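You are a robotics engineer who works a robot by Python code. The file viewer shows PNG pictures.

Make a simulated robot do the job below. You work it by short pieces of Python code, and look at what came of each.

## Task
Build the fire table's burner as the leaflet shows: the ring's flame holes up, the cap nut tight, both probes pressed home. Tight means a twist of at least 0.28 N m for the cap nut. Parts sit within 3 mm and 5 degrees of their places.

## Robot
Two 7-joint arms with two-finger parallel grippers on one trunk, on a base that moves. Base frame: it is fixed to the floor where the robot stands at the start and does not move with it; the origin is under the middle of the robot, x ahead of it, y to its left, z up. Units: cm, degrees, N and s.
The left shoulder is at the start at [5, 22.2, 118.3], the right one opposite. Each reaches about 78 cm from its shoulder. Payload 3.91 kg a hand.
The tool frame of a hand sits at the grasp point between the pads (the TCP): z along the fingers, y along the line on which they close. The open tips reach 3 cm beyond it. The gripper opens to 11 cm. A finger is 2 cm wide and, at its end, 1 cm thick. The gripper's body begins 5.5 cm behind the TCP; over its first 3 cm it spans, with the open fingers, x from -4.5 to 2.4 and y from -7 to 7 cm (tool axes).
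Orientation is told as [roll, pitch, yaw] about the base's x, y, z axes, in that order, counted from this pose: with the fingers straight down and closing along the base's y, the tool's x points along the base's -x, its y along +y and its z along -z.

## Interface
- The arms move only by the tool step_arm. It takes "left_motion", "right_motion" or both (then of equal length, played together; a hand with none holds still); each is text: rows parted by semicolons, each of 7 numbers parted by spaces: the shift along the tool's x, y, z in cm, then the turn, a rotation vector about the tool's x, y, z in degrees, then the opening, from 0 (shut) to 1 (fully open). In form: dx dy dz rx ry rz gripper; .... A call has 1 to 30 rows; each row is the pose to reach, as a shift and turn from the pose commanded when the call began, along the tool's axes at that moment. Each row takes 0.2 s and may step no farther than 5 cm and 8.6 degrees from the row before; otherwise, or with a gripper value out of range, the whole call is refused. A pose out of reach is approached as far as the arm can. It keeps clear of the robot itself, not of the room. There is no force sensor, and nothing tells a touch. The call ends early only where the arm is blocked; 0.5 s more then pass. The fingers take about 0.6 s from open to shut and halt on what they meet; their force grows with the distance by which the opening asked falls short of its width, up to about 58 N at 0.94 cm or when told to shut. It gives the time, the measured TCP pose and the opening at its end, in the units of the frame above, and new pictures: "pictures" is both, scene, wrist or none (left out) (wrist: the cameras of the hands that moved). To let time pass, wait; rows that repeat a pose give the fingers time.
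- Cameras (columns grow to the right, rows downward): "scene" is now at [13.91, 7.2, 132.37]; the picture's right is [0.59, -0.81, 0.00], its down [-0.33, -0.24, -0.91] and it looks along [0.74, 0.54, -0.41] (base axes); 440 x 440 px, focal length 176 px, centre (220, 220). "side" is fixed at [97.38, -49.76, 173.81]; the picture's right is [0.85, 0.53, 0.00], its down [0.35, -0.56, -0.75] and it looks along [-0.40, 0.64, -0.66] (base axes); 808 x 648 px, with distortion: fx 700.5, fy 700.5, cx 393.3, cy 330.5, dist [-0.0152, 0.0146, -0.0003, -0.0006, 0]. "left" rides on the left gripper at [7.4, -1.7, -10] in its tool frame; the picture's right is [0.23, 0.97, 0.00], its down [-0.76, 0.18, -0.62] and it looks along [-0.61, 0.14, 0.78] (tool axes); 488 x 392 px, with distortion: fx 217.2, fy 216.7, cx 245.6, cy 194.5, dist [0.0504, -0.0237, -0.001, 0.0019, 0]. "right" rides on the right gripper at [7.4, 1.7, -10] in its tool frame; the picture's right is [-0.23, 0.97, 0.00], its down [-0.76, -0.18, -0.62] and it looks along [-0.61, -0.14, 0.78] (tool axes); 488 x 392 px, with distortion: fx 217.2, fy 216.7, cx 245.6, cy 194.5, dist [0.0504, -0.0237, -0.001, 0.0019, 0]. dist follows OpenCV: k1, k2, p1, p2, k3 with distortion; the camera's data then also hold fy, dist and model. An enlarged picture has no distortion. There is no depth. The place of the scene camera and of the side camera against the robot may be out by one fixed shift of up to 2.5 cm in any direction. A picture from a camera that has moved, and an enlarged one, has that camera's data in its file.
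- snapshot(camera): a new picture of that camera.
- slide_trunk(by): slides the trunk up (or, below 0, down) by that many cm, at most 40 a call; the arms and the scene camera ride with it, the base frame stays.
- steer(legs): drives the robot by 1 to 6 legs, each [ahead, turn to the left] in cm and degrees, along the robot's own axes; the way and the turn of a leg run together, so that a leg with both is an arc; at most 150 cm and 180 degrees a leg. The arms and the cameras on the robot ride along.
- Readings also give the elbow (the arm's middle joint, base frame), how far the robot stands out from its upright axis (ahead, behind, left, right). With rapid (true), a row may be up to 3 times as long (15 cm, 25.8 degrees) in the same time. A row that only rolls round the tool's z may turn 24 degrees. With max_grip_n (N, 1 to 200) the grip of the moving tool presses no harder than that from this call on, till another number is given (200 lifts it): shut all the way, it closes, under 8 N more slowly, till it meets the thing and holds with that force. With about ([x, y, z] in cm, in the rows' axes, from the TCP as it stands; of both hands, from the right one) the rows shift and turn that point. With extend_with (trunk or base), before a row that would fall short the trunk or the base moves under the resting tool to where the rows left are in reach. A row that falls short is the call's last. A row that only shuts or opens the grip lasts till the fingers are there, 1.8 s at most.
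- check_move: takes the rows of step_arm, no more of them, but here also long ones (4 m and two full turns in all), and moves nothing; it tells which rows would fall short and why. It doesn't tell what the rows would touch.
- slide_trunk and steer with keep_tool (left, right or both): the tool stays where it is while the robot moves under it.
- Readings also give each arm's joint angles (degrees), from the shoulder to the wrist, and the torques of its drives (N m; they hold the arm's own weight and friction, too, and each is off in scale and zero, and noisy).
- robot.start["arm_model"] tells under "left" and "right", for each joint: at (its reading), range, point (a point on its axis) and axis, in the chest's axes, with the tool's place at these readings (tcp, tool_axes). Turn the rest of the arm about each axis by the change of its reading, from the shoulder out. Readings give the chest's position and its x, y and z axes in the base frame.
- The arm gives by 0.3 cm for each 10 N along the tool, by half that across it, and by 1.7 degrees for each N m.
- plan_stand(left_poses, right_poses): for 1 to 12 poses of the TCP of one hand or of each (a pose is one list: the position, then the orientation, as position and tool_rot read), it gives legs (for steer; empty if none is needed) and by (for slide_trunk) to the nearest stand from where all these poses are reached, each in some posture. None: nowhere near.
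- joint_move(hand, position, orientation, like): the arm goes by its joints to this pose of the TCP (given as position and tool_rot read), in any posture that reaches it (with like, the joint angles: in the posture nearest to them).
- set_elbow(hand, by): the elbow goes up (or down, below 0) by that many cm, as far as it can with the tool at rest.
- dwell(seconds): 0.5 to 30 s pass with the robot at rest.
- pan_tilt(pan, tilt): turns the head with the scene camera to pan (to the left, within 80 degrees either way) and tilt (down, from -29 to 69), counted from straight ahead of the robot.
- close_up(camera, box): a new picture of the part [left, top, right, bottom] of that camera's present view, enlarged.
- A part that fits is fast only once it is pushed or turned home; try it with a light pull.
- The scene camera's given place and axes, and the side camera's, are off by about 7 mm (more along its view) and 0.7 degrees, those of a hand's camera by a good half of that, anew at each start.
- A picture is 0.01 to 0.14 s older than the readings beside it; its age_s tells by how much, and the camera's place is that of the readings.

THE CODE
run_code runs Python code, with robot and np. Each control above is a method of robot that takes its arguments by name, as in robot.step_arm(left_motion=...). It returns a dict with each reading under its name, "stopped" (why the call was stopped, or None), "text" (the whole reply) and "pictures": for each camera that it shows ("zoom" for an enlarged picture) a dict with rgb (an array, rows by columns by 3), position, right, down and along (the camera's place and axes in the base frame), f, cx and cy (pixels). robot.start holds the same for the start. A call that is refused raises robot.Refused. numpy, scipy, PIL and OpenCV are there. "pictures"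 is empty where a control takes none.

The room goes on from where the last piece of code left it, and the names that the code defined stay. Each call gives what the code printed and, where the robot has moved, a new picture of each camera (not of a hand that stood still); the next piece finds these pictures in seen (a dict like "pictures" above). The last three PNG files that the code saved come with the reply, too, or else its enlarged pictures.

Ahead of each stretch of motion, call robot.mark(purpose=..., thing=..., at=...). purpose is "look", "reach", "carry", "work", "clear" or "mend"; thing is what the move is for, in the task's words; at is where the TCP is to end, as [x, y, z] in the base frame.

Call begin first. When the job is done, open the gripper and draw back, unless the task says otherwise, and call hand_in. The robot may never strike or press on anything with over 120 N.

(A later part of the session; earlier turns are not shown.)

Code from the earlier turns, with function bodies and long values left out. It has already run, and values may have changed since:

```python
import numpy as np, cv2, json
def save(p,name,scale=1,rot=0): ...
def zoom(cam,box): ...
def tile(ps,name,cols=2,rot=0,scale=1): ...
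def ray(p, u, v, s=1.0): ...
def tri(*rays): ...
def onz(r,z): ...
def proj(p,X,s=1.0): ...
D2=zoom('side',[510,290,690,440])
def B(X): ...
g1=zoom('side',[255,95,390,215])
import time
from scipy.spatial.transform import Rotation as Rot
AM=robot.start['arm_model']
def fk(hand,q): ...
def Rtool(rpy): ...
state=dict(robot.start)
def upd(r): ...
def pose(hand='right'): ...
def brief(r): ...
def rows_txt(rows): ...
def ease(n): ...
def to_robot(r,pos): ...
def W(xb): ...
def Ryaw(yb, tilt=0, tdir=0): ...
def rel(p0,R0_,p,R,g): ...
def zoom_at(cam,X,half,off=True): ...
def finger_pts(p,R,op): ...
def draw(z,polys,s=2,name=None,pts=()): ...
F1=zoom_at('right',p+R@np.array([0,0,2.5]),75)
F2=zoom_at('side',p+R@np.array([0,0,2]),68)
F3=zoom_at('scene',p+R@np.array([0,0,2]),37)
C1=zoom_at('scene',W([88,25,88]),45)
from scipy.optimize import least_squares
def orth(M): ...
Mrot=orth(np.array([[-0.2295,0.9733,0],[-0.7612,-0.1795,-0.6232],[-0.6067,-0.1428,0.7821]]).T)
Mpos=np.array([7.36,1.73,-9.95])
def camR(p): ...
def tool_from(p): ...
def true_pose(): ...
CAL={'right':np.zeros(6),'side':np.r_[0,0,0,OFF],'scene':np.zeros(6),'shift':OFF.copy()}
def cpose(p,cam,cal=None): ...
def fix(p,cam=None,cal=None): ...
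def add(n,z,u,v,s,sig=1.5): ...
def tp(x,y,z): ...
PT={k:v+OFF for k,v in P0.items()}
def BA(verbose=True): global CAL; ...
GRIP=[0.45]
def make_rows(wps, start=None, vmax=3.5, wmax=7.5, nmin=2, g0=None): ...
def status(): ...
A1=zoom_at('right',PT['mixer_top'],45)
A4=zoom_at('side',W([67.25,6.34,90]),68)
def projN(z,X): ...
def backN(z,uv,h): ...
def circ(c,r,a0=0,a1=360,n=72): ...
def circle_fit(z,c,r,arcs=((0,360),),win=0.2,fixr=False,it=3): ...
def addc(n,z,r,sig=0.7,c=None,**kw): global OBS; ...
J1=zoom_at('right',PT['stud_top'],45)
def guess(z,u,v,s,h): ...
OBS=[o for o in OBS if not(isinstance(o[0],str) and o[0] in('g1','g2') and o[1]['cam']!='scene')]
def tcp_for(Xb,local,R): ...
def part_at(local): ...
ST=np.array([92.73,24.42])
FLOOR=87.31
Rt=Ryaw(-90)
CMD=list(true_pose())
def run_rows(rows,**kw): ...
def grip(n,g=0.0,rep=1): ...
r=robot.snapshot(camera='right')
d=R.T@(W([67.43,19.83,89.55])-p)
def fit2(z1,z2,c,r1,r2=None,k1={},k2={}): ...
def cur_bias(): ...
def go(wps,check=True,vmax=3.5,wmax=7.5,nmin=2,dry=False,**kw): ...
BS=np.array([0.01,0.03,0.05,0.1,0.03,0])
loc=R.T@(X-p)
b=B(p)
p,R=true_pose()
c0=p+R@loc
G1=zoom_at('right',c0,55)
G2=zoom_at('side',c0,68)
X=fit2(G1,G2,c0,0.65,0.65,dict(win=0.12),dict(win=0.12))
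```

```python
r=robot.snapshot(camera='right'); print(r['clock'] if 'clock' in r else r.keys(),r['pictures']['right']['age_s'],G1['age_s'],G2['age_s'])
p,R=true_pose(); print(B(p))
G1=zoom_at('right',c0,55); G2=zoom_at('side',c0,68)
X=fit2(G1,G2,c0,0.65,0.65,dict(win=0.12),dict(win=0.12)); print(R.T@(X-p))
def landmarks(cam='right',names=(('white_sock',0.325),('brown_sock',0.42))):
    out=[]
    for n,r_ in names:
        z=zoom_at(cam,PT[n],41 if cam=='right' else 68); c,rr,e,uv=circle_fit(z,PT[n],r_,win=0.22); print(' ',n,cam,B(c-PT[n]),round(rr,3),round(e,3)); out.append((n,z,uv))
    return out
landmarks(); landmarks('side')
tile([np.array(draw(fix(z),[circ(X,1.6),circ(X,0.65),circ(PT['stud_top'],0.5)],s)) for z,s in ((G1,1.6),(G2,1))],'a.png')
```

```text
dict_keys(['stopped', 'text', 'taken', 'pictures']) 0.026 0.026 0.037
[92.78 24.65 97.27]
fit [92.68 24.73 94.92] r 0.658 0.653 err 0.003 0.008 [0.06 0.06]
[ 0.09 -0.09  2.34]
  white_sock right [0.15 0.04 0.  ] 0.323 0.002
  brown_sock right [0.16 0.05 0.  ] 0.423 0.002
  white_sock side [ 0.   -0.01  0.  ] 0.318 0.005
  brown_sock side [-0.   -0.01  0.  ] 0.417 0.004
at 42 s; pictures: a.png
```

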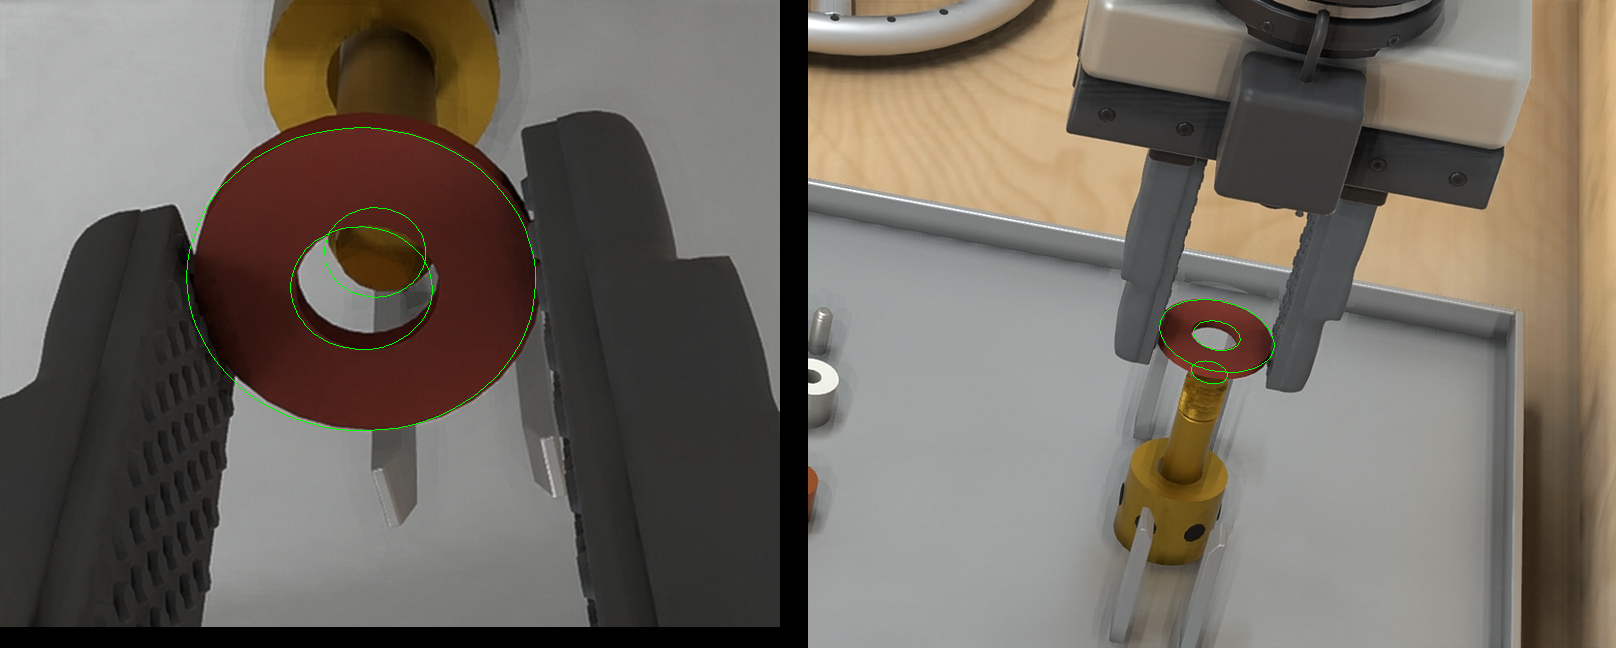

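```python
STOP={}   # per-stop corrections: key -> [rotvec deg, shift] in base axes, about the camera
def skey(z): return (z['cam'],)+tuple(np.round(z['position'],2))
def cpose(p,cam,cal=None,stop=None):
    cal=cal or CAL; c=cal[cam]; R=camR(p); o=np.array(p['position'],float)
    R2=R@Rot.from_rotvec(np.radians(c[:3])).as_matrix()
    if cam=='right': o=o+R@c[3:]
    elif cam=='side': o=o+c[3:]
    else: o=o+R@c[3:]+cal['shift']
    s=(stop if stop is not None else STOP).get((cam,)+tuple(np.round(p['position'],2)))
    if s is not None: o=o+s[3:]; R2=Rot.from_rotvec(np.radians(s[:3])).as_matrix()@R2
    return o,R2
def tool_fixed(z,stop=None):
    s=(stop if stop is not None else STOP).get(('right',)+tuple(np.round(z['position'],2)),np.zeros(6))
    R=Rot.from_rotvec(np.radians(s[:3])).as_matrix()@camR(z)@Mrot.T
    return np.array(z['position'])+s[3:]-R@Mpos,R
# points that ride on the tool: ('tool', hand picture of that stop, local name or xyz)
LOC={}
new=[]
for o in OBS:
    n=o[0]
    if not isinstance(n,str):
        ref={id(F1):F1,id(F2):F1,id(F3):F1,id(A4):A1}.get(id(o[1]))
        if ref is None and o[1]['cam']=='side' and o[1] is not g1: ref=J1
        if ref is not None:
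            pp,RR=tool_from(ref); n=('tool',ref,RR.T@(n-pp))
    elif n in('held0','held1'):
        ref=[q[1] for q in OBS if isinstance(q[0],str) and q[0]==n and q[1]['cam']=='right'][0]
        n=('tool',ref,'mixer'); LOC['mixer']=np.array([-0.045,-0.03,1.45])
    new.append((n,)+o[1:])
OBS=new
def BA(verbose=True):
    global CAL
    names=sorted({o[0] for o in OBS if isinstance(o[0],str)})
    lnames=sorted({o[0][2] for o in OBS if isinstance(o[0],tuple) and isinstance(o[0][2],str)})
    reps={}
    for o in OBS:
        reps.setdefault(skey(o[1]),o[1])
        if isinstance(o[0],tuple): reps.setdefault(skey(o[0][1]),o[0][1])
    keys=list(reps); mov=[k for k in keys if k[0]!='side']
    for n in names:
        if n not in PT: PT[n]=tri(*[ray(fix(o[1]),o[2],o[3]) for o in OBS if isinstance(o[0],str) and o[0]==n])[0]
    x0=np.r_[CAL['right'],CAL['side'],CAL['scene'],CAL['shift'],np.concatenate([STOP.get(k,np.zeros(6)) for k in mov]),np.concatenate([PT[n] for n in names]+[LOC[n] for n in lnames])]
    n1=21+6*len(mov); idx={n:i for i,n in enumerate(names)}; lidx={n:i+len(names) for i,n in enumerate(lnames)}
    ki=np.array([keys.index(skey(o[1])) for o in OBS]); Rn=np.array([camR(reps[k]) for k in keys]); On=np.array([reps[k]['position'] for k in keys],float)
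    cams=[k[0] for k in keys]; mi=np.array([mov.index(k) if k in mov else -1 for k in keys])
    isr=np.array([c=='right' for c in cams]); iss=np.array([c=='side' for c in cams]); isc=~(isr|iss); ci=np.where(isr,0,np.where(iss,1,2))
    pi=np.array([idx[o[0]] if isinstance(o[0],str) else (lidx[o[0][2]] if isinstance(o[0],tuple) and isinstance(o[0][2],str) else -1) for o in OBS])
    const=np.array([np.zeros(3) if p_>=0 else (o[0][2] if isinstance(o[0],tuple) else o[0]) for o,p_ in zip(OBS,pi)])
    ti=np.array([keys.index(skey(o[0][1])) if isinstance(o[0],tuple) else -1 for o in OBS]); tm=ti>=0
    K=np.array([[o[1]['f'],o[1]['cx'],o[1]['cy'],o[2],o[3],o[4]] for o in OBS])
    def res(x):
        C=x[:18].reshape(3,6); S=np.vstack([x[21:n1].reshape(-1,6),np.zeros(6)])[mi]; Pn=x[n1:].reshape(-1,3)
        Rs=Rot.from_rotvec(np.radians(S[:,:3])).as_matrix(); Rc=Rot.from_rotvec(np.radians(C[:,:3])).as_matrix()[ci]
        Rr=Rs@Rn@Rc; O=On+S[:,3:]+np.where(iss[:,None],C[1,3:],np.einsum('nij,nj->ni',Rn,C[ci,3:]))+isc[:,None]*x[18:21]
        RT=Rs@Rn@Mrot.T; PTl=On+S[:,3:]-RT@Mpos
        X=np.where(pi[:,None]>=0,Pn[pi],const); X[tm]=PTl[ti[tm]]+np.einsum('nij,nj->ni',RT[ti[tm]],X[tm])
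        c=np.einsum('nji,nj->ni',Rr[ki],X-O[ki])
        e=(K[:,1:3]+K[:,:1]*c[:,:2]/c[:,2:]-K[:,3:5])/K[:,5:]
        return np.r_[e.ravel(),x[:3]/0.4,x[3:6]/0.4,x[6:9]/0.6,(x[9:12]-x[18:21])/0.7,x[12:15]/0.6,x[15:18]/0.7,x[18:21]/1.5,(x[21:n1].reshape(-1,6)/[.1,.1,.1,.08,.08,.08]).ravel()]
    s=least_squares(res,x0,loss='soft_l1',f_scale=2,max_nfev=30); x=s.x
    CAL={'right':x[:6],'side':x[6:12],'scene':x[12:18],'shift':x[18:21]}
    for i,k in enumerate(mov): STOP[k]=x[21+6*i:27+6*i]
    Pn=x[n1:].reshape(-1,3)
    for n in names: PT[n]=Pn[idx[n]]
    for n in lnames: LOC[n]=Pn[lidx[n]]
    r=res(x)[:2*len(OBS)].reshape(-1,2)
    if verbose:
        print('rms',np.sqrt((r**2).mean()).round(2),CAL['right'],CAL['side'])
        for o,e in zip(OBS,r):
            if np.abs(e).max()>2.2: print('  big',o[0] if isinstance(o[0],str) else 'tool',o[1]['cam'],e)
    return s
def add_landmarks():
    for n,z,uv in landmarks(): OBS.append((n,z,uv[0],uv[1],0.6))
def add_held(name,zh,z,c,r,sig=0.6,**kw):
    c,rr,e,uv=circle_fit(z,c,r,**kw); print(' ',name,z['cam'],B(c),round(rr,3),round(e,3)); OBS.append((('tool',zh,name),z,uv[0],uv[1],sig))
add_landmarks(); LOC['gask1']=loc.copy()
add_held('gask1',G1,G1,c0,0.65,win=0.12); add_held('gask1',G1,G2,c0,0.65,win=0.15)
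addc('stud_top',G1,0.5,c=PT['stud_top']+W([0.04,0.09,0]),win=0.06,arcs=((200,340),),fixr=True,sig=2)
t0=time.time(); BA(); print(time.time()-t0)
for k,v in STOP.items(): print(k[0],B(v[:3]),B(v[3:]))
for k in ('stud_top','white_sock','brown_sock','g2'): print(k,B(PT[k]))
p,R=tool_fixed(G1); print(LOC,B(p),'gasket',B(p+R@LOC['gask1']))
```

```text
white_sock right [0.15 0.04 0.  ] 0.324 0.002
  brown_sock right [0.16 0.05 0.  ] 0.423 0.002
  gask1 right [92.73 24.7  94.88] 0.658 0.003
  gask1 side [92.63 24.79 94.88] 0.653 0.008
stud_top right [92.85 24.48 93.77] r 0.500 err 0.003
rms 0.27 [0.03 0.3  0.16 0.13 0.21 0.07] [ 0.14 -0.04  0.05  0.11 -0.88 -0.77]
0.658900260925293
scene [ 0.   -0.    0.01] [-0.   -0.02 -0.  ]
right [-0.02 -0.01 -0.05] [ 0.01 -0.01  0.01]
right [ 0.02 -0.04  0.09] [0.04 0.01 0.01]
scene [-0.02 -0.    0.  ] [0.   0.01 0.  ]
right [ 0.03  0.   -0.02] [ 0.    0.08 -0.03]
right [-0.   -0.01  0.01] [ 0.05 -0.04 -0.02]
right [ 0.    0.01 -0.01] [-0.03  0.02  0.02]
right [-0.03  0.03 -0.01] [-0.05 -0.04  0.01]
stud_top [92.79 24.41 93.77]
white_sock [81.8  26.81 88.71]
brown_sock [81.8  22.02 88.7 ]
g2 [67.43 14.29 87.05]
{'mixer': array([-0.04, -0.02,  1.44]), 'gask1': array([ 0.09, -0.02,  2.33])} [92.72 24.6  97.29] gasket [92.68 24.67 94.96]
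at 42 s; pictures: 223_zoom.png, 225_zoom.png
```

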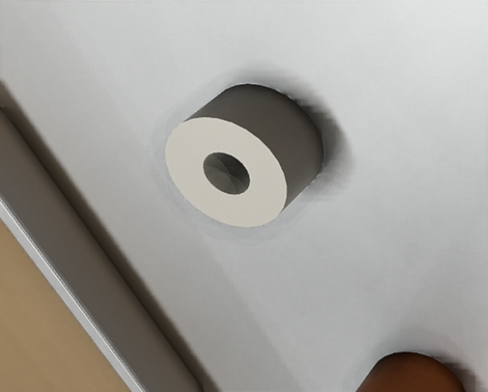

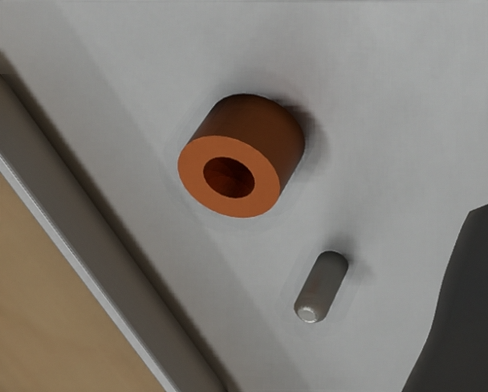

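```python
def shift(ds,g=None,rot=None,**kw):
    # ds: list of bench-frame offsets from the commanded pose (one per row); rot: matching bench-frame rotation vectors
    rows=[]
    for i,d in enumerate(ds):
        rv=np.zeros(3) if rot is None else CMD[1].T@W(rot[i])
        gi=GRIP[0] if g is None else (g[i] if hasattr(g,'__len__') else g)
        rows.append([*(CMD[1].T@W(d)),*rv,gi])
    return run_rows(np.array(rows,float),**kw)
ST=B(PT['stud_top'])[:2]
dx,dy=0.11,-0.26
shift([[dx*.7,dy*.7,-0.15],[dx,dy,-0.45],[dx,dy,-0.7],[dx,dy,-1.0],[dx,dy,-1.5]])
def held_check(name,r,cams=('right','side'),win=0.15,half=55,kw=({},{})):
    p,R=true_pose(); c0=p+R@LOC[name]
    z1=zoom_at('right',c0,half); z2=zoom_at('side',c0,68); return p,R,c0,z1,z2
p,R,c0,G1,G2=held_check('gask1',0.65)
print(B(c0))
tile([np.array(draw(fix(z),[circ(c0,1.6),circ(c0,0.65),circ(PT['stud_top'],0.5)],s)) for z,s in ((G1,1.6),(G2,1))],'a.png')
```

```text
t 43.2 stop None tcp [92.87 24.2  95.86] rot [ -0.06  -0.38 -89.87] read [92.99 24.22 95.8 ] open 3.08 
  q [89.1, 13.8, -101.8, 31.8, -80.5, 83.2, -70.3] tq [11.73, 0.74, 4.23, -0.55, -0.09, -0.2, 0.01] elbow [ 65.38  16.57 117.72] chest [ 29.96  42.77 118.88]
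  true-cmd [-0.    0.12  0.23 -0.28  0.09  0.13]
[92.84 24.27 93.53]
at 43 s; pictures: scene, right, side, a.png
```

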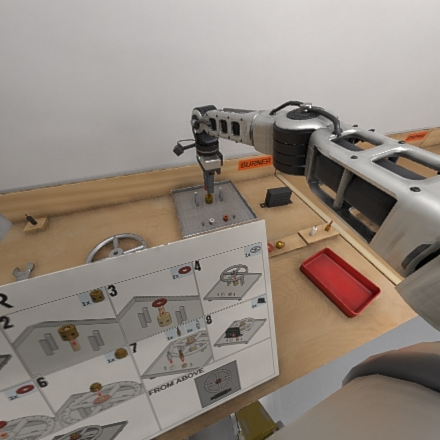

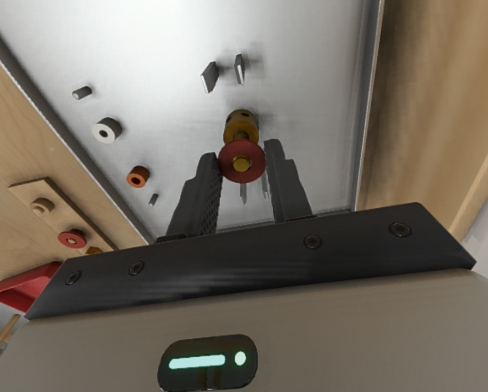

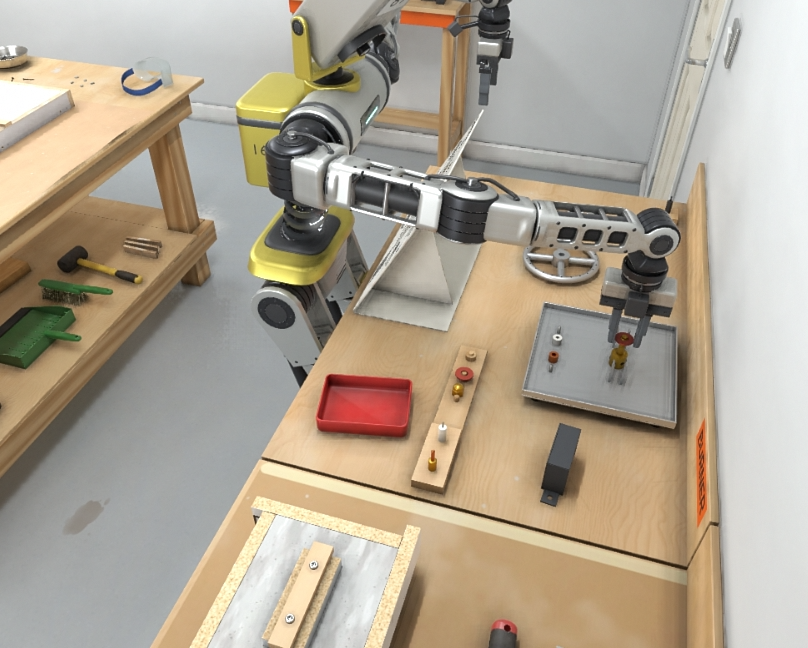

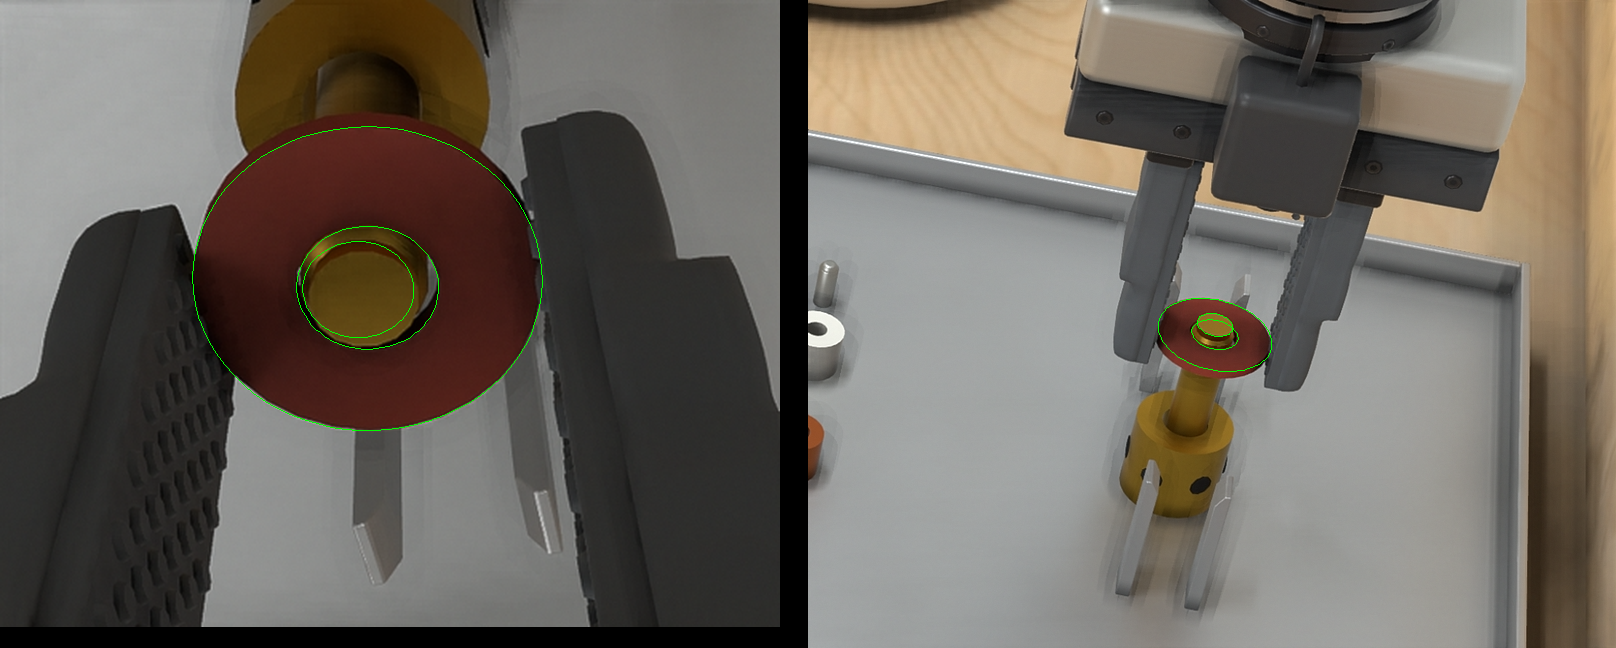

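```python
shift([[-0.05*min(1,2*s),0.04*min(1,2*s),-3.25*s] for s in ease(6)])
p,R,c0,G1,G2=held_check('gask1',0.65); print(B(c0))
c=W([*ST,FLOOR+2.9])
tile([np.array(draw(fix(z),[circ(c0,1.6),circ(c,1.6)],s)) for z,s in ((G1,1.6),(G2,1))],'a.png')
```

```text
t 44.7 stop None tcp [92.93 24.19 92.55] rot [ -0.02   0.06 -89.92] read [92.84 24.27 92.56] open 3.08 
  q [85.6, 12.6, -101.8, 28.8, -80.8, 80.2, -71.9] tq [11.33, 1.99, 3.37, -1.68, -0.76, -0.18, 0.0] elbow [ 64.83  17.19 115.9 ] chest [ 29.94  42.8  118.88]
  true-cmd [0.11 0.07 0.17 0.16 0.05 0.08]
[92.9  24.27 90.23]
at 45 s; pictures: scene, right, side, a.png
```

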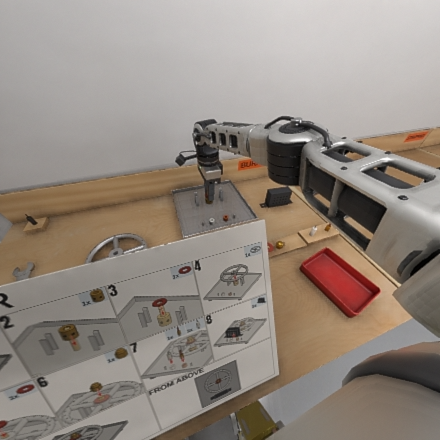

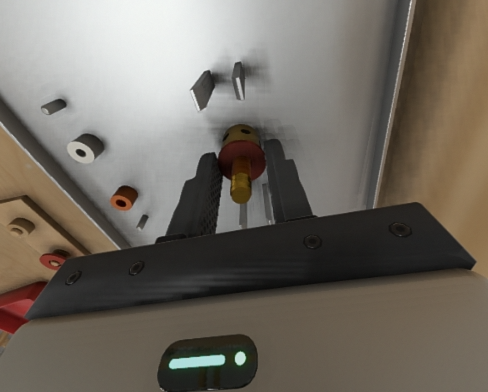

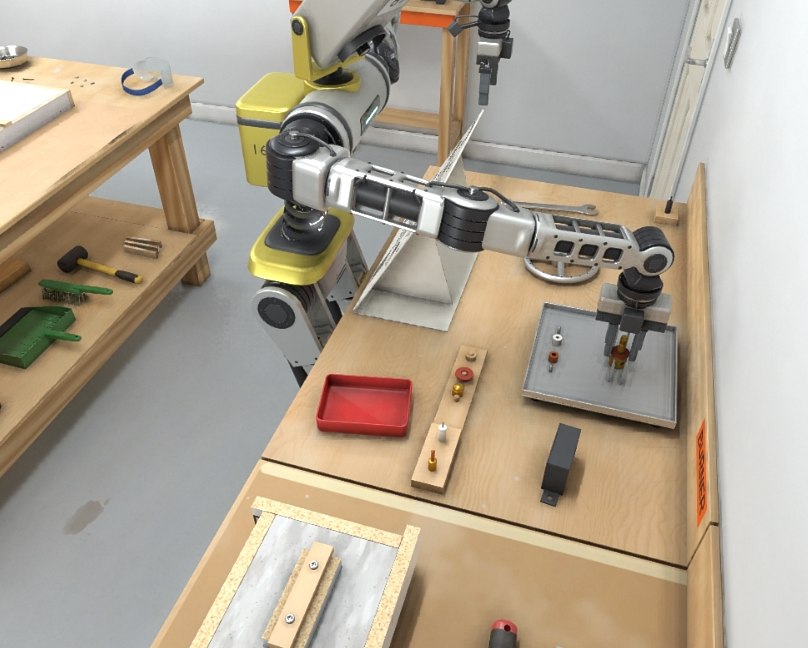

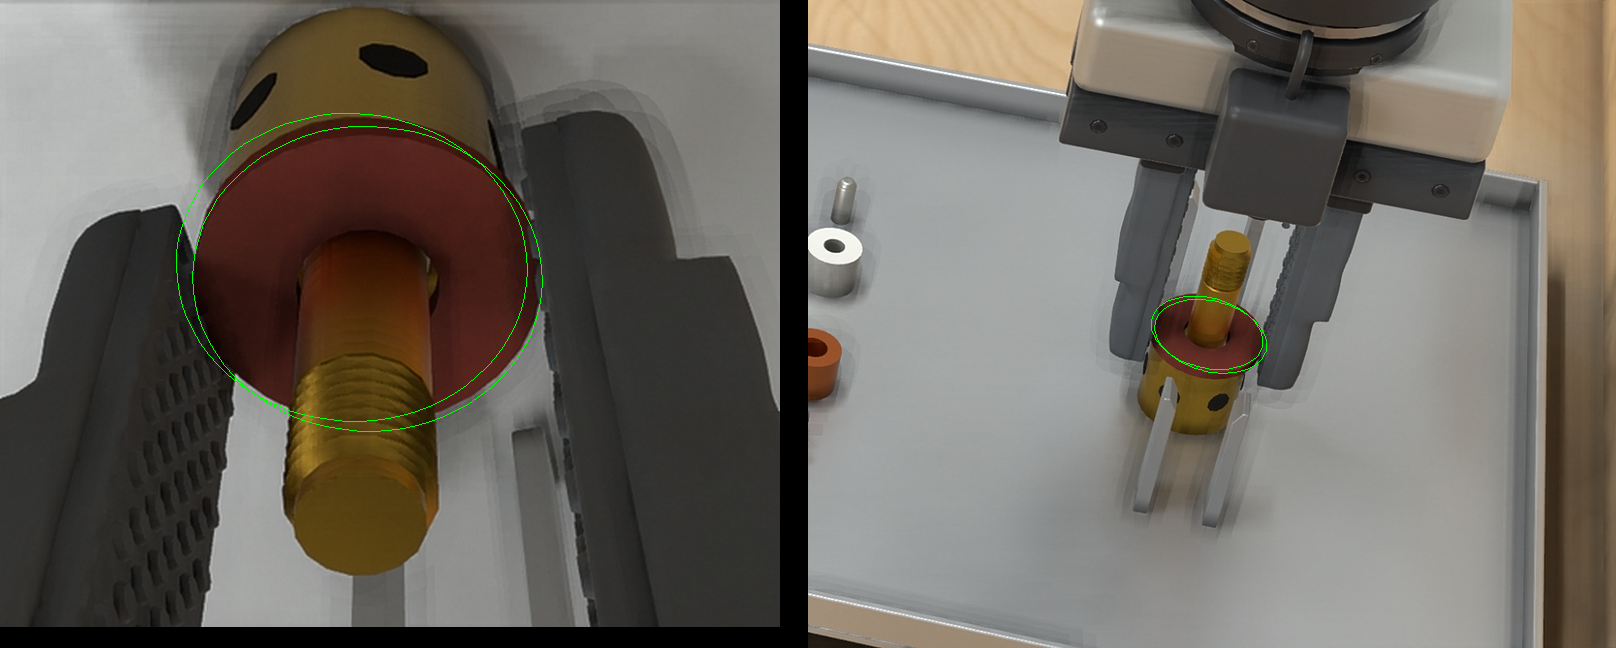

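```python
robot.mark(purpose='clear',thing='first gasket',at=list(W([*ST,99])))
grip(12,4.6/11)
Z1=zoom_at('scene',W([79,55,87]),40); save(Z1,'a.png',2.2)
G2=zoom_at('side',W([*ST,90]),68); c=W([*ST,FLOOR+2.9]); draw(fix(G2),[circ(c,1.6)],1.2,'b.png')
L2=zoom('left',[25,120,125,205]); save(L2,'c.png',2)
for h in (86.5,87,87.5,88): 
    print(h,[B(guess(F2,u,v,1.4,h))[:2] for u,v in ((569,551),(564,409),(863,596),(569,738),(273,540))])
```

```text
t 45.5 stop None tcp [92.87 24.17 92.54] rot [ -0.08  -0.07 -90.04] read [92.76 24.27 92.54] open 4.63 
  q [85.6, 12.7, -101.9, 28.9, -80.8, 80.1, -71.8] tq [12.24, 0.76, 3.65, -0.33, -0.06, -0.2, 0.04] elbow [ 64.83  17.19 115.9 ] chest [ 29.95  42.78 118.88]
  true-cmd [ 0.05  0.06  0.16  0.03  0.11 -0.04]
86.5 [array([79.1, 57. ]), array([78.13, 63.69]), array([86.59, 57.21]), array([80.13, 48.77]), array([71.66, 55.2 ])]
87 [array([79.12, 56.25]), array([78.16, 62.9 ]), array([86.57, 56.46]), array([80.14, 48.06]), array([71.72, 54.46])]
87.5 [array([79.14, 55.5 ]), array([78.18, 62.11]), array([86.54, 55.7 ]), array([80.15, 47.36]), array([71.78, 53.72])]
88 [array([79.15, 54.74]), array([78.2 , 61.32]), array([86.51, 54.95]), array([80.16, 46.65]), array([71.84, 52.98])]
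at 46 s; pictures: scene, right, side, a.png, b.png, c.png
```

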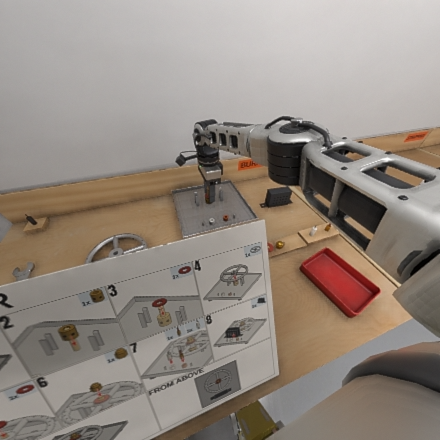

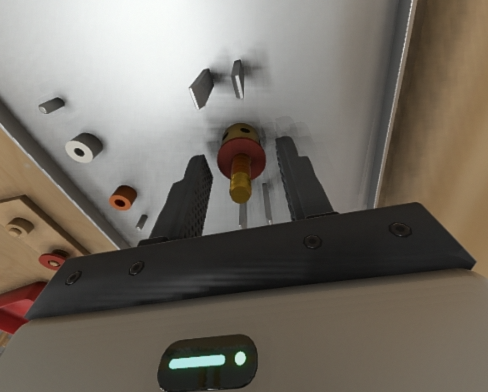

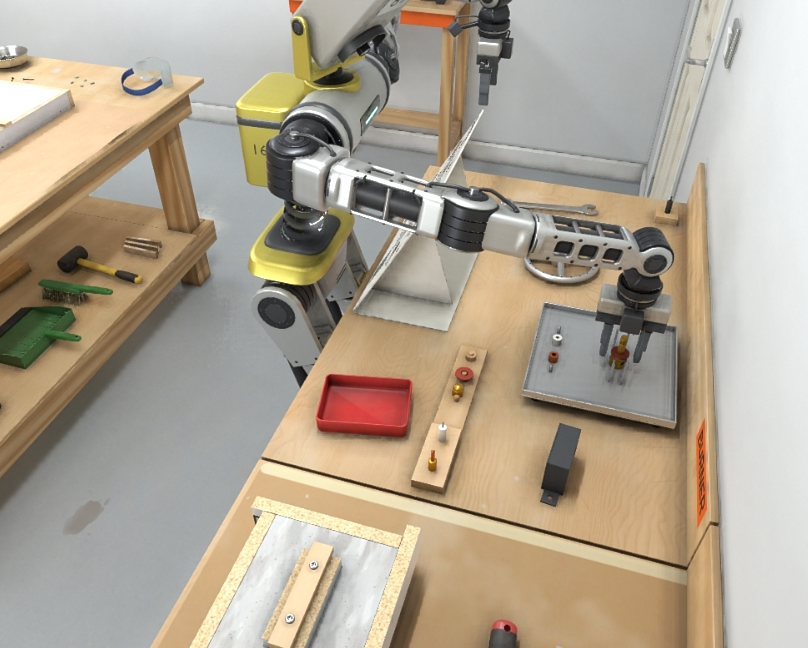

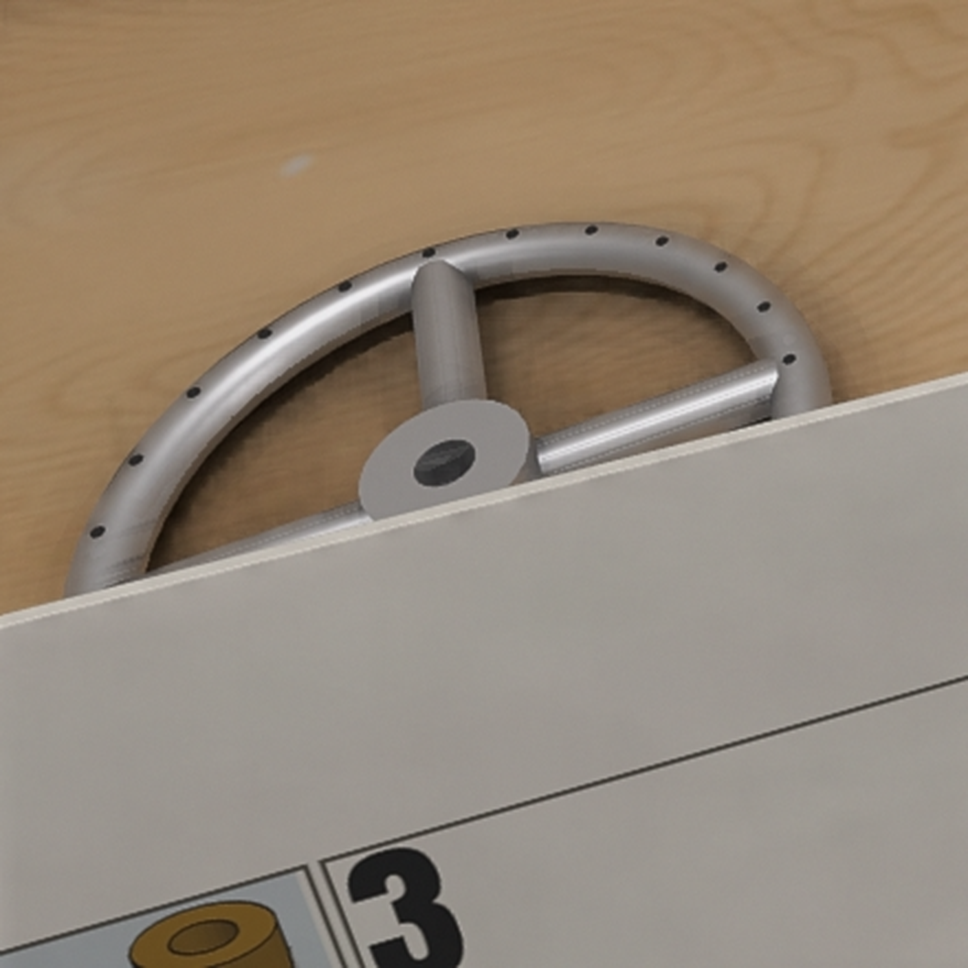

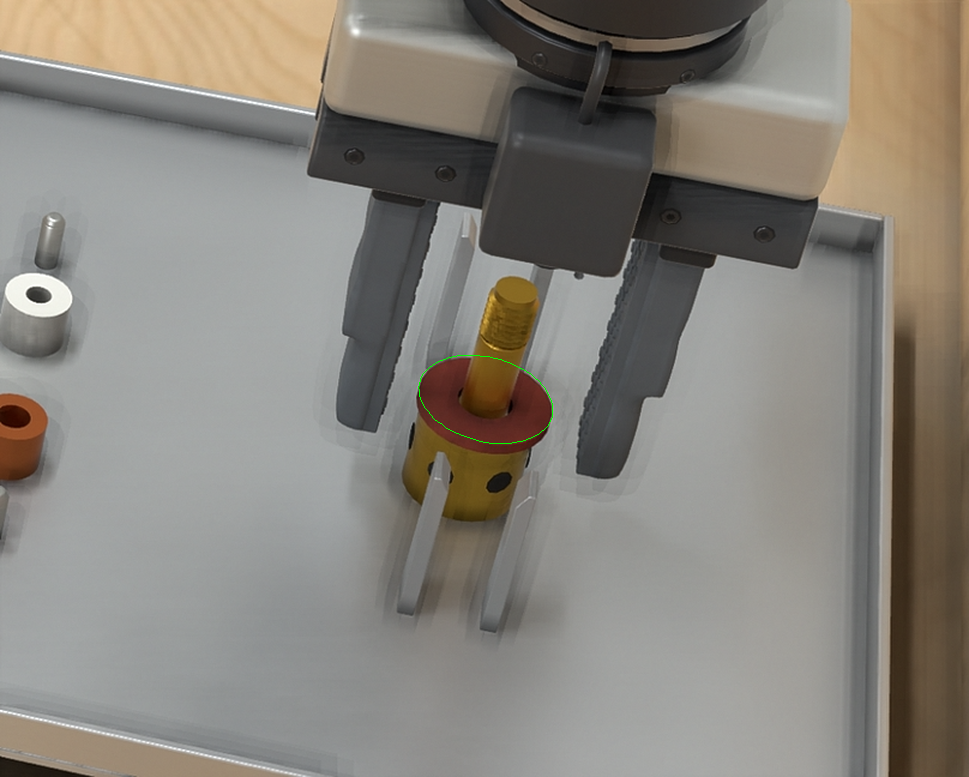

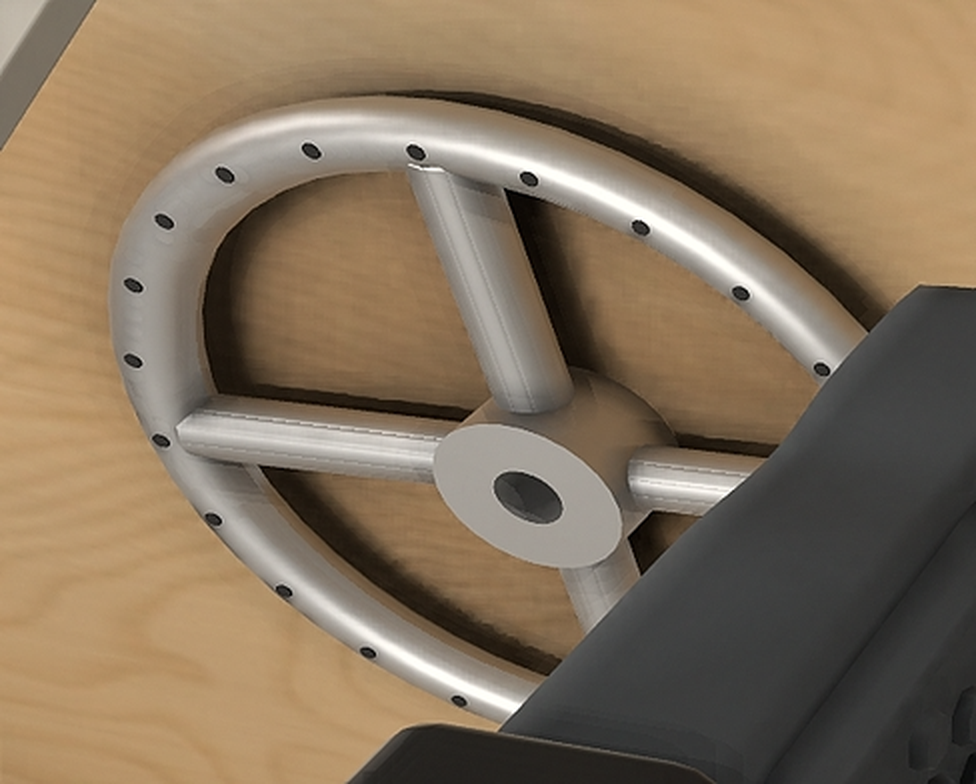

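```python
Z2=zoom_at('scene',PT['white_sock'],37)
addc('white_sock',Z2,0.85,arcs=((-90,90),),win=0.3,sig=1); addc('brown_sock',Z2,0.42,win=0.25,sig=1)
add('hub',Z1,444,463,2.2,2); add('hub',F2,569,551,1.4); add('hE',Z1,429,253,2.2,2); add('hE',F2,863,596,1.4); add('hS',Z1,789,359,2.2,2); add('hS',F2,569,738,1.4)
BA()
for k in ('hub','hE','hS'): print(k,B(PT[k]))
hub=PT['hub']
print(circle_fit(F2,hub,1.8,win=0.25)[1:3],circle_fit(F2,hub,0.65,win=0.15)[1:3])
zh=(PT['hE'][2]+PT['hS'][2])/2
E_,W_,N_,S_=[B(guess(F2,u,v,1.4,zh)) for u,v in ((863,596),(273,540),(564,409),(569,738))]
print(np.degrees(np.arctan2(*(E_-W_)[1::-1])),np.degrees(np.arctan2(*(N_-S_)[1::-1])),np.linalg.norm(E_-W_)/2,(E_+W_+N_+S_)/4)
ang=7.6
def spoke_lines(c,ang,zc,rs=0.7):
    out=[]
    for k in range(4):
        a=np.radians(ang+90*k); d=W([np.cos(a),np.sin(a),0]); n=W([-np.sin(a),np.cos(a),0]); cc=np.r_[c[:2],zc]
        for s in (-1,1): out.append([cc+1.8*d+s*rs*n,cc+7*d+s*rs*n])
    return out
draw(fix(F2),[circ(hub,1.8),circ(hub-[0,0,2.6],1.8),circ(hub-[0,0,1.3],8.2),circ(hub-[0,0,1.3],6.8)]+spoke_lines(hub,ang,hub[2]-1.3),1.6,'a.png')
# forks
for n,(a,b) in dict(fRb=((D2,727,438),(C1,623,297)),fRf=((D2,648,423),(C1,646,336)),fLb=((D2,745,234),(C1,333,353)),fLf=((D2,671,219),(C1,350,394))).items():
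    X,e=tri(ray(fix(a[0]),a[1],a[2],1.4),ray(fix(b[0]),b[1],b[2],2.4)); print(n,B(X),np.round(e,2))
```

```text
white_sock scene [81.82 26.81 88.71] r 0.843 err 0.007
brown_sock scene [81.81 22.01 88.7 ] r 0.400 err 0.012
rms 0.26 [0.03 0.3  0.16 0.13 0.21 0.07] [ 0.15 -0.03  0.05  0.1  -0.89 -0.79]
hub [79.14 55.62 87.43]
hE [86.58 56.59 86.92]
hS [80.14 48.18 86.92]
(np.float64(1.7950976641439462), np.float64(0.008567033987433081)) (np.float64(0.6460416407019614), np.float64(0.00723199750663428))
7.659274109254791 97.61886226398236 7.495772650748992 [79.15 55.6  86.92]
fRb [93.75 19.86 92.05] [0.04 0.04]
fRf [91.62 19.87 92.  ] [0.04 0.04]
fLb [93.76 29.01 92.01] [0.04 0.04]
fLf [91.63 29.03 92.01] [0.05 0.05]
at 46 s; pictures: a.png
```

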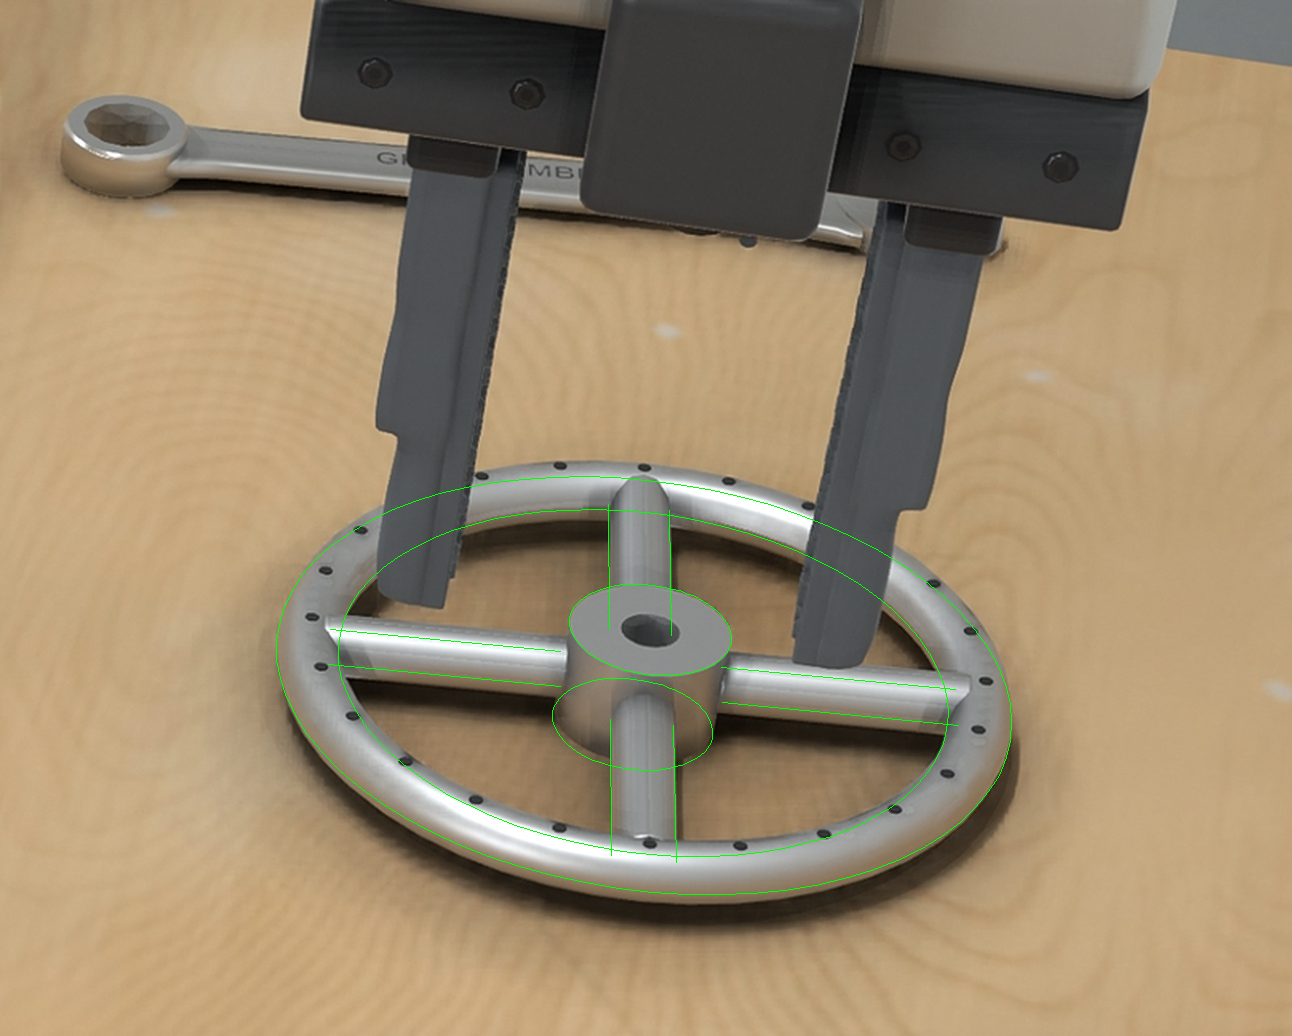

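```python
def chest():
    return np.array(state['chest position'],float),np.array(state['chest axes'],float).T
def fkw(q,dz=0,hand='right'):
    c,Rc=chest(); c=c+[0,0,dz]; p,R,pts=fk(hand,q); return c+Rc@p,Rc@R,[c+Rc@x for x in pts]
LIM=np.array(AM['right']['range'])
def ik(p,R,q0,j3=None,dz=0):
    def f(q):
        pp,RR,_=fkw(q,dz); e=np.r_[pp-p,np.degrees(Rot.from_matrix(RR@R.T).as_rotvec())*0.3]
        return np.r_[e,(q[2]-j3)*0.1] if j3 is not None else np.r_[e,(q-q0)*0.002]
    s=least_squares(f,np.clip(q0,LIM[:,0]+1.1,LIM[:,1]-1.1),bounds=(LIM[:,0]+1,LIM[:,1]-1)); return s.x,np.abs(s.fun[:6]).max()
def leaf_dist(X):
    # distance to the leaflet's panel (bench frame)
    a=np.array([42.0,85.1]); b=np.array([57.3,111.3]); v=X[:,[0,2]]-a; t=np.clip(v@(b-a)/((b-a)@(b-a)),0,1)
    d=np.linalg.norm(v-np.outer(t,b-a),axis=1); dy=np.maximum(0,np.maximum(26.6-X[:,1],X[:,1]-68.5)); return np.hypot(d,dy)
def clearance(q,dz=0):
    _,_,pts=fkw(q,dz); s,e,w=B(pts[1]),B(pts[3]),B(pts[5]); t=np.linspace(0,1,30)[:,None]
    return leaf_dist(s+(e-s)*t).min(),leaf_dist(e[None])[0],leaf_dist(e+(w-e)*t).min(),e
q=np.array(state['right_joint angles'],float); print(B(fkw(q)[0]),clearance(q))
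for dz in (0,4):
  for tilt in (0,8,15):
    R=Ryaw(-127.35,tilt,52.65); p=W([79.14,55.62,86.2])-R@np.array([0,0,2.6])
    for j3 in (-100,-115,-130,-145):
        qq,e=ik(p,R,np.array([90,-10,j3,45,-70,80,-20.]),j3,dz); c=clearance(qq,dz); print(dz,tilt,qq.round(0),'err %.2f'%e,np.round(c[:3],1),c[3].round(1))
```

```text
[92.91 24.11 92.54] (np.float64(10.122984873175742), np.float64(13.258182358923642), np.float64(13.258182358923642), array([ 65.28,  17.22, 116.21]))
0 0 [  80.  -18. -100.   38.  -90.   78.    6.] err 0.00 [3.4 5.9 5.9] [ 62.6  32.7 113.7]
0 0 [  86.  -19. -115.   38.  -73.   72.    5.] err 0.00 [5.2 7.1 7.1] [ 62.7  33.3 115.9]
0 0 [  91.  -22. -130.   38.  -56.   67.    3.] err 0.04 [6.8 8.3 8.3] [ 62.3  34.3 118. ]
0 0 [  95.  -22. -138.   44.  -46.   61.    2.] err 0.51 [ 8.4 10.  10. ] [ 62.4  34.2 119.9]
0 8 [  81.   -9. -100.   54.  -95.   70.   14.] err 0.00 [3.7 7.4 7.4] [ 64.2  28.3 113.8]
0 8 [  89.  -11. -115.   54.  -78.   61.   14.] err 0.00 [6.4 9.2 9.2] [ 64.3  29.4 117.3]
0 8 [  96.  -16. -130.   54.  -60.   53.   10.] err 0.00 [ 8.8 11.2 11. ] [ 63.6  31.3 120.5]
0 8 [ 102.  -22. -145.   54.  -38.   47.    2.] err 0.00 [10.7 12.6 11.7] [ 62.2  33.9 122.9]
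0 15 [  80.   -3. -100.   65. -100.   63.   20.] err 0.00 [4.3 7.9 7.9] [ 64.8  25.3 113.5]
0 15 [  90.   -6. -115.   65.  -85.   53.   21.] err 0.00 [ 6.9 10.1 10.1] [ 65.   26.6 117.8]
0 15 [  98.  -11. -130.   65.  -67.   43.   17.] err 0.00 [ 9.6 12.5 11.9] [ 64.3  29.1 121.7]
0 15 [ 105.  -19. -145.   65.  -42.   34.    7.] err 0.00 [12.  14.4 12.3] [ 62.6  32.4 124.7]
4 0 [  74.  -21. -100.   30.  -94.   75.    2.] err 0.00 [4.9 5.6 5.6] [ 61.3  34.2 115.3]
4 0 [  79.  -22. -115.   30.  -77.   71.    2.] err 0.01 [6.4 7.  7. ] [ 61.5  34.6 116.9]
4 0 [  84.  -22. -128.   35.  -62.   65.    2.] err 0.29 [8.2 8.9 8.9] [ 62.   34.4 118.9]
4 0 [  89.  -22. -137.   40.  -52.   59.    2.] err 0.69 [ 9.8 10.7 10.5] [ 62.3  34.2 120.7]
4 8 [  75.  -10. -100.   49.  -98.   67.   12.] err 0.00 [5.4 7.2 7.2] [ 63.4  29.1 115.2]
4 8 [  82.  -13. -115.   49.  -82.   60.   12.] err 0.00 [7.9 9.5 9.5] [ 63.7  30.1 118.3]
4 8 [  89.  -17. -130.   49.  -64.   52.    9.] err 0.00 [10.2 11.5 11.3] [ 63.4  31.8 121.1]
4 8 [  94.  -22. -145.   49.  -44.   46.    3.] err 0.02 [11.9 13.1 12. ] [ 62.5  34.  123.3]
4 15 [  75.   -4. -100.   60. -104.   61.   18.] err 0.00 [5.5 7.6 7.6] [ 64.   25.9 114.8]
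4 15 [  83.   -7. -115.   60.  -89.   52.   20.] err 0.00 [ 8.4 10.4 10.4] [ 64.6  27.2 118.7]
4 15 [  91.  -12. -130.   60.  -71.   42.   17.] err 0.00 [11.1 13.  12.2] [ 64.3  29.4 122.2]
4 15 [  98.  -19. -145.   60.  -48.   34.    9.] err 0.00 [13.3 15.  12.7] [ 63.1  32.5 125.1]
at 46 s; pictures: none, as the robot has not moved
```

```python
HUB=B(PT['hub']); Rr=Ryaw(-127.35,9,52.65); lg=np.array([0,0,2.45])   # spoke plane's centre in the tool frame
grasp=tcp_for([HUB[0],HUB[1],HUB[2]-1.2],lg,Rr)
robot.mark(purpose='reach',thing='burner ring',at=list(grasp))
b=B(true_pose()[0]); pre=grasp+[0,0,11.5]
go([(W([b[0],b[1],98.0]),Rt,None),(W([88,33,102]),Ryaw(-103,4,52),5.6),(pre,Rr,5.6)],vmax=3)
q=np.array(state['right_joint angles'],float); print(clearance(q))
```

```text
t 49.0 stop None tcp [ 78.94  55.5  100.19] rot [  -0.11    8.91 -127.32] read [ 78.97  55.51 100.13] open 5.53 
  q [97.8, -6.7, -102.1, 60.7, -79.1, 74.0, 15.8] tq [9.94, 2.41, 7.49, -0.82, -0.05, -0.33, -0.02] elbow [ 64.46  27.36 122.22] chest [ 29.93  42.86 118.55]
  true-cmd [0.09 0.24 0.21 0.03 0.25 0.  ]
(np.float64(9.904032736879822), np.float64(13.081491670451985), np.float64(13.081491670451985), array([ 64.66,  27.34, 122.11]))
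at 49 s; pictures: scene, right, side
```

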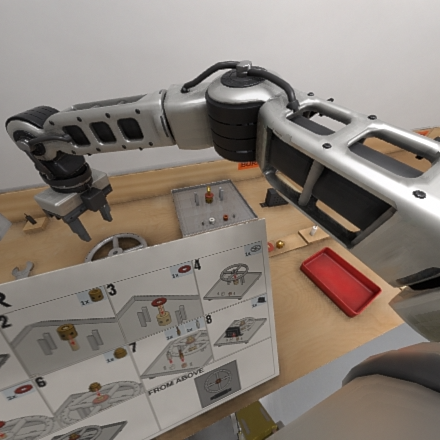

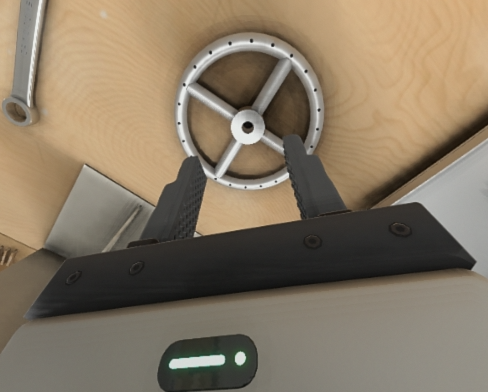

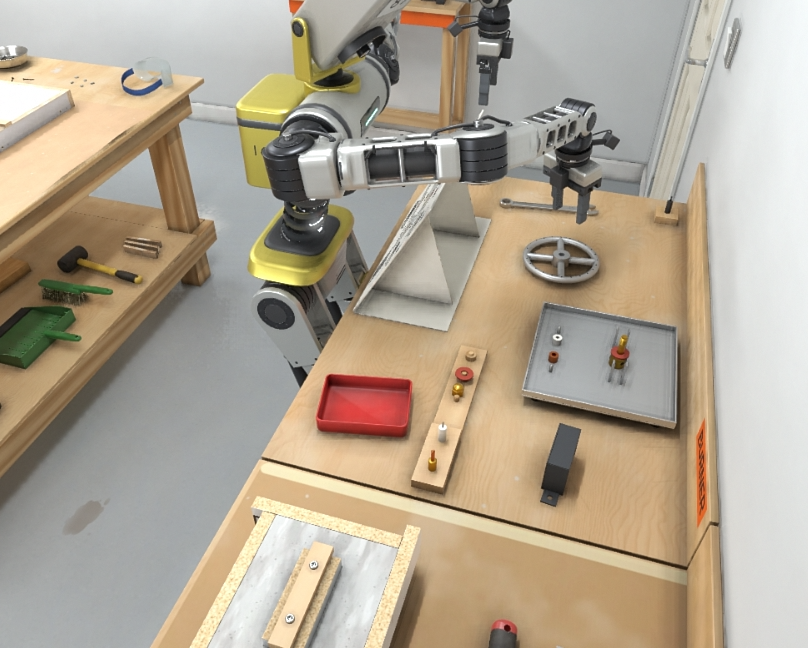

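```python
M1=zoom_at('right',PT['hub'],45); addc('hub',M1,0.65,win=0.3); M2=zoom_at('right',PT['hub'],95)
p,R=true_pose()
qq,e=ik(p,R,q,-128); print(qq,clearance(qq)); by=float(clearance(qq)[3][2]-clearance(q)[3][2]); print(by)
r=upd(robot.set_elbow(hand='right',by=round(by,1))); status(); print(r['stopped'],cur_bias())
q=np.array(state['right_joint angles'],float); print(clearance(q))
BA(); print(B(PT['hub']))
hub=PT['hub']; draw(fix(M2),[circ(hub,1.8),circ(hub,0.65),circ(hub-[0,0,0.51],7.5)]+spoke_lines(hub,7.65,hub[2]-1.2),2,'a.png')
```

```text
hub right [79.22 55.71 87.43] r 0.653 err 0.003
[ 112.78  -13.52 -128.     60.86  -47.5    59.14    7.61] (np.float64(14.34755999555202), np.float64(17.877037509083237), np.float64(17.15013917427621), array([ 62.25,  30.33, 128.48]))
6.365349922995705
t 50.2 stop None tcp [ 78.9   55.49 100.22] rot [  -0.14    8.96 -127.26] read [ 78.92  55.5  100.15] open 5.53 
  q [111.5, -12.8, -126.4, 61.0, -50.1, 59.6, 8.6] tq [9.39, 4.87, 5.89, -3.2, -0.18, -0.23, 0.03] elbow [ 62.61  29.96 128.14] chest [ 29.88  42.89 118.77]
None [0.05 0.23 0.23 0.08 0.25 0.07]
(np.float64(14.19657247193837), np.float64(17.64749068463501), np.float64(17.012894870860848), array([ 62.5 ,  30.04, 128.16]))
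rms 0.26 [0.02 0.29 0.19 0.13 0.21 0.07] [ 0.12  0.    0.07  0.03 -0.91 -0.74]
[79.18 55.68 87.37]
at 50 s; pictures: scene, side, a.png
```

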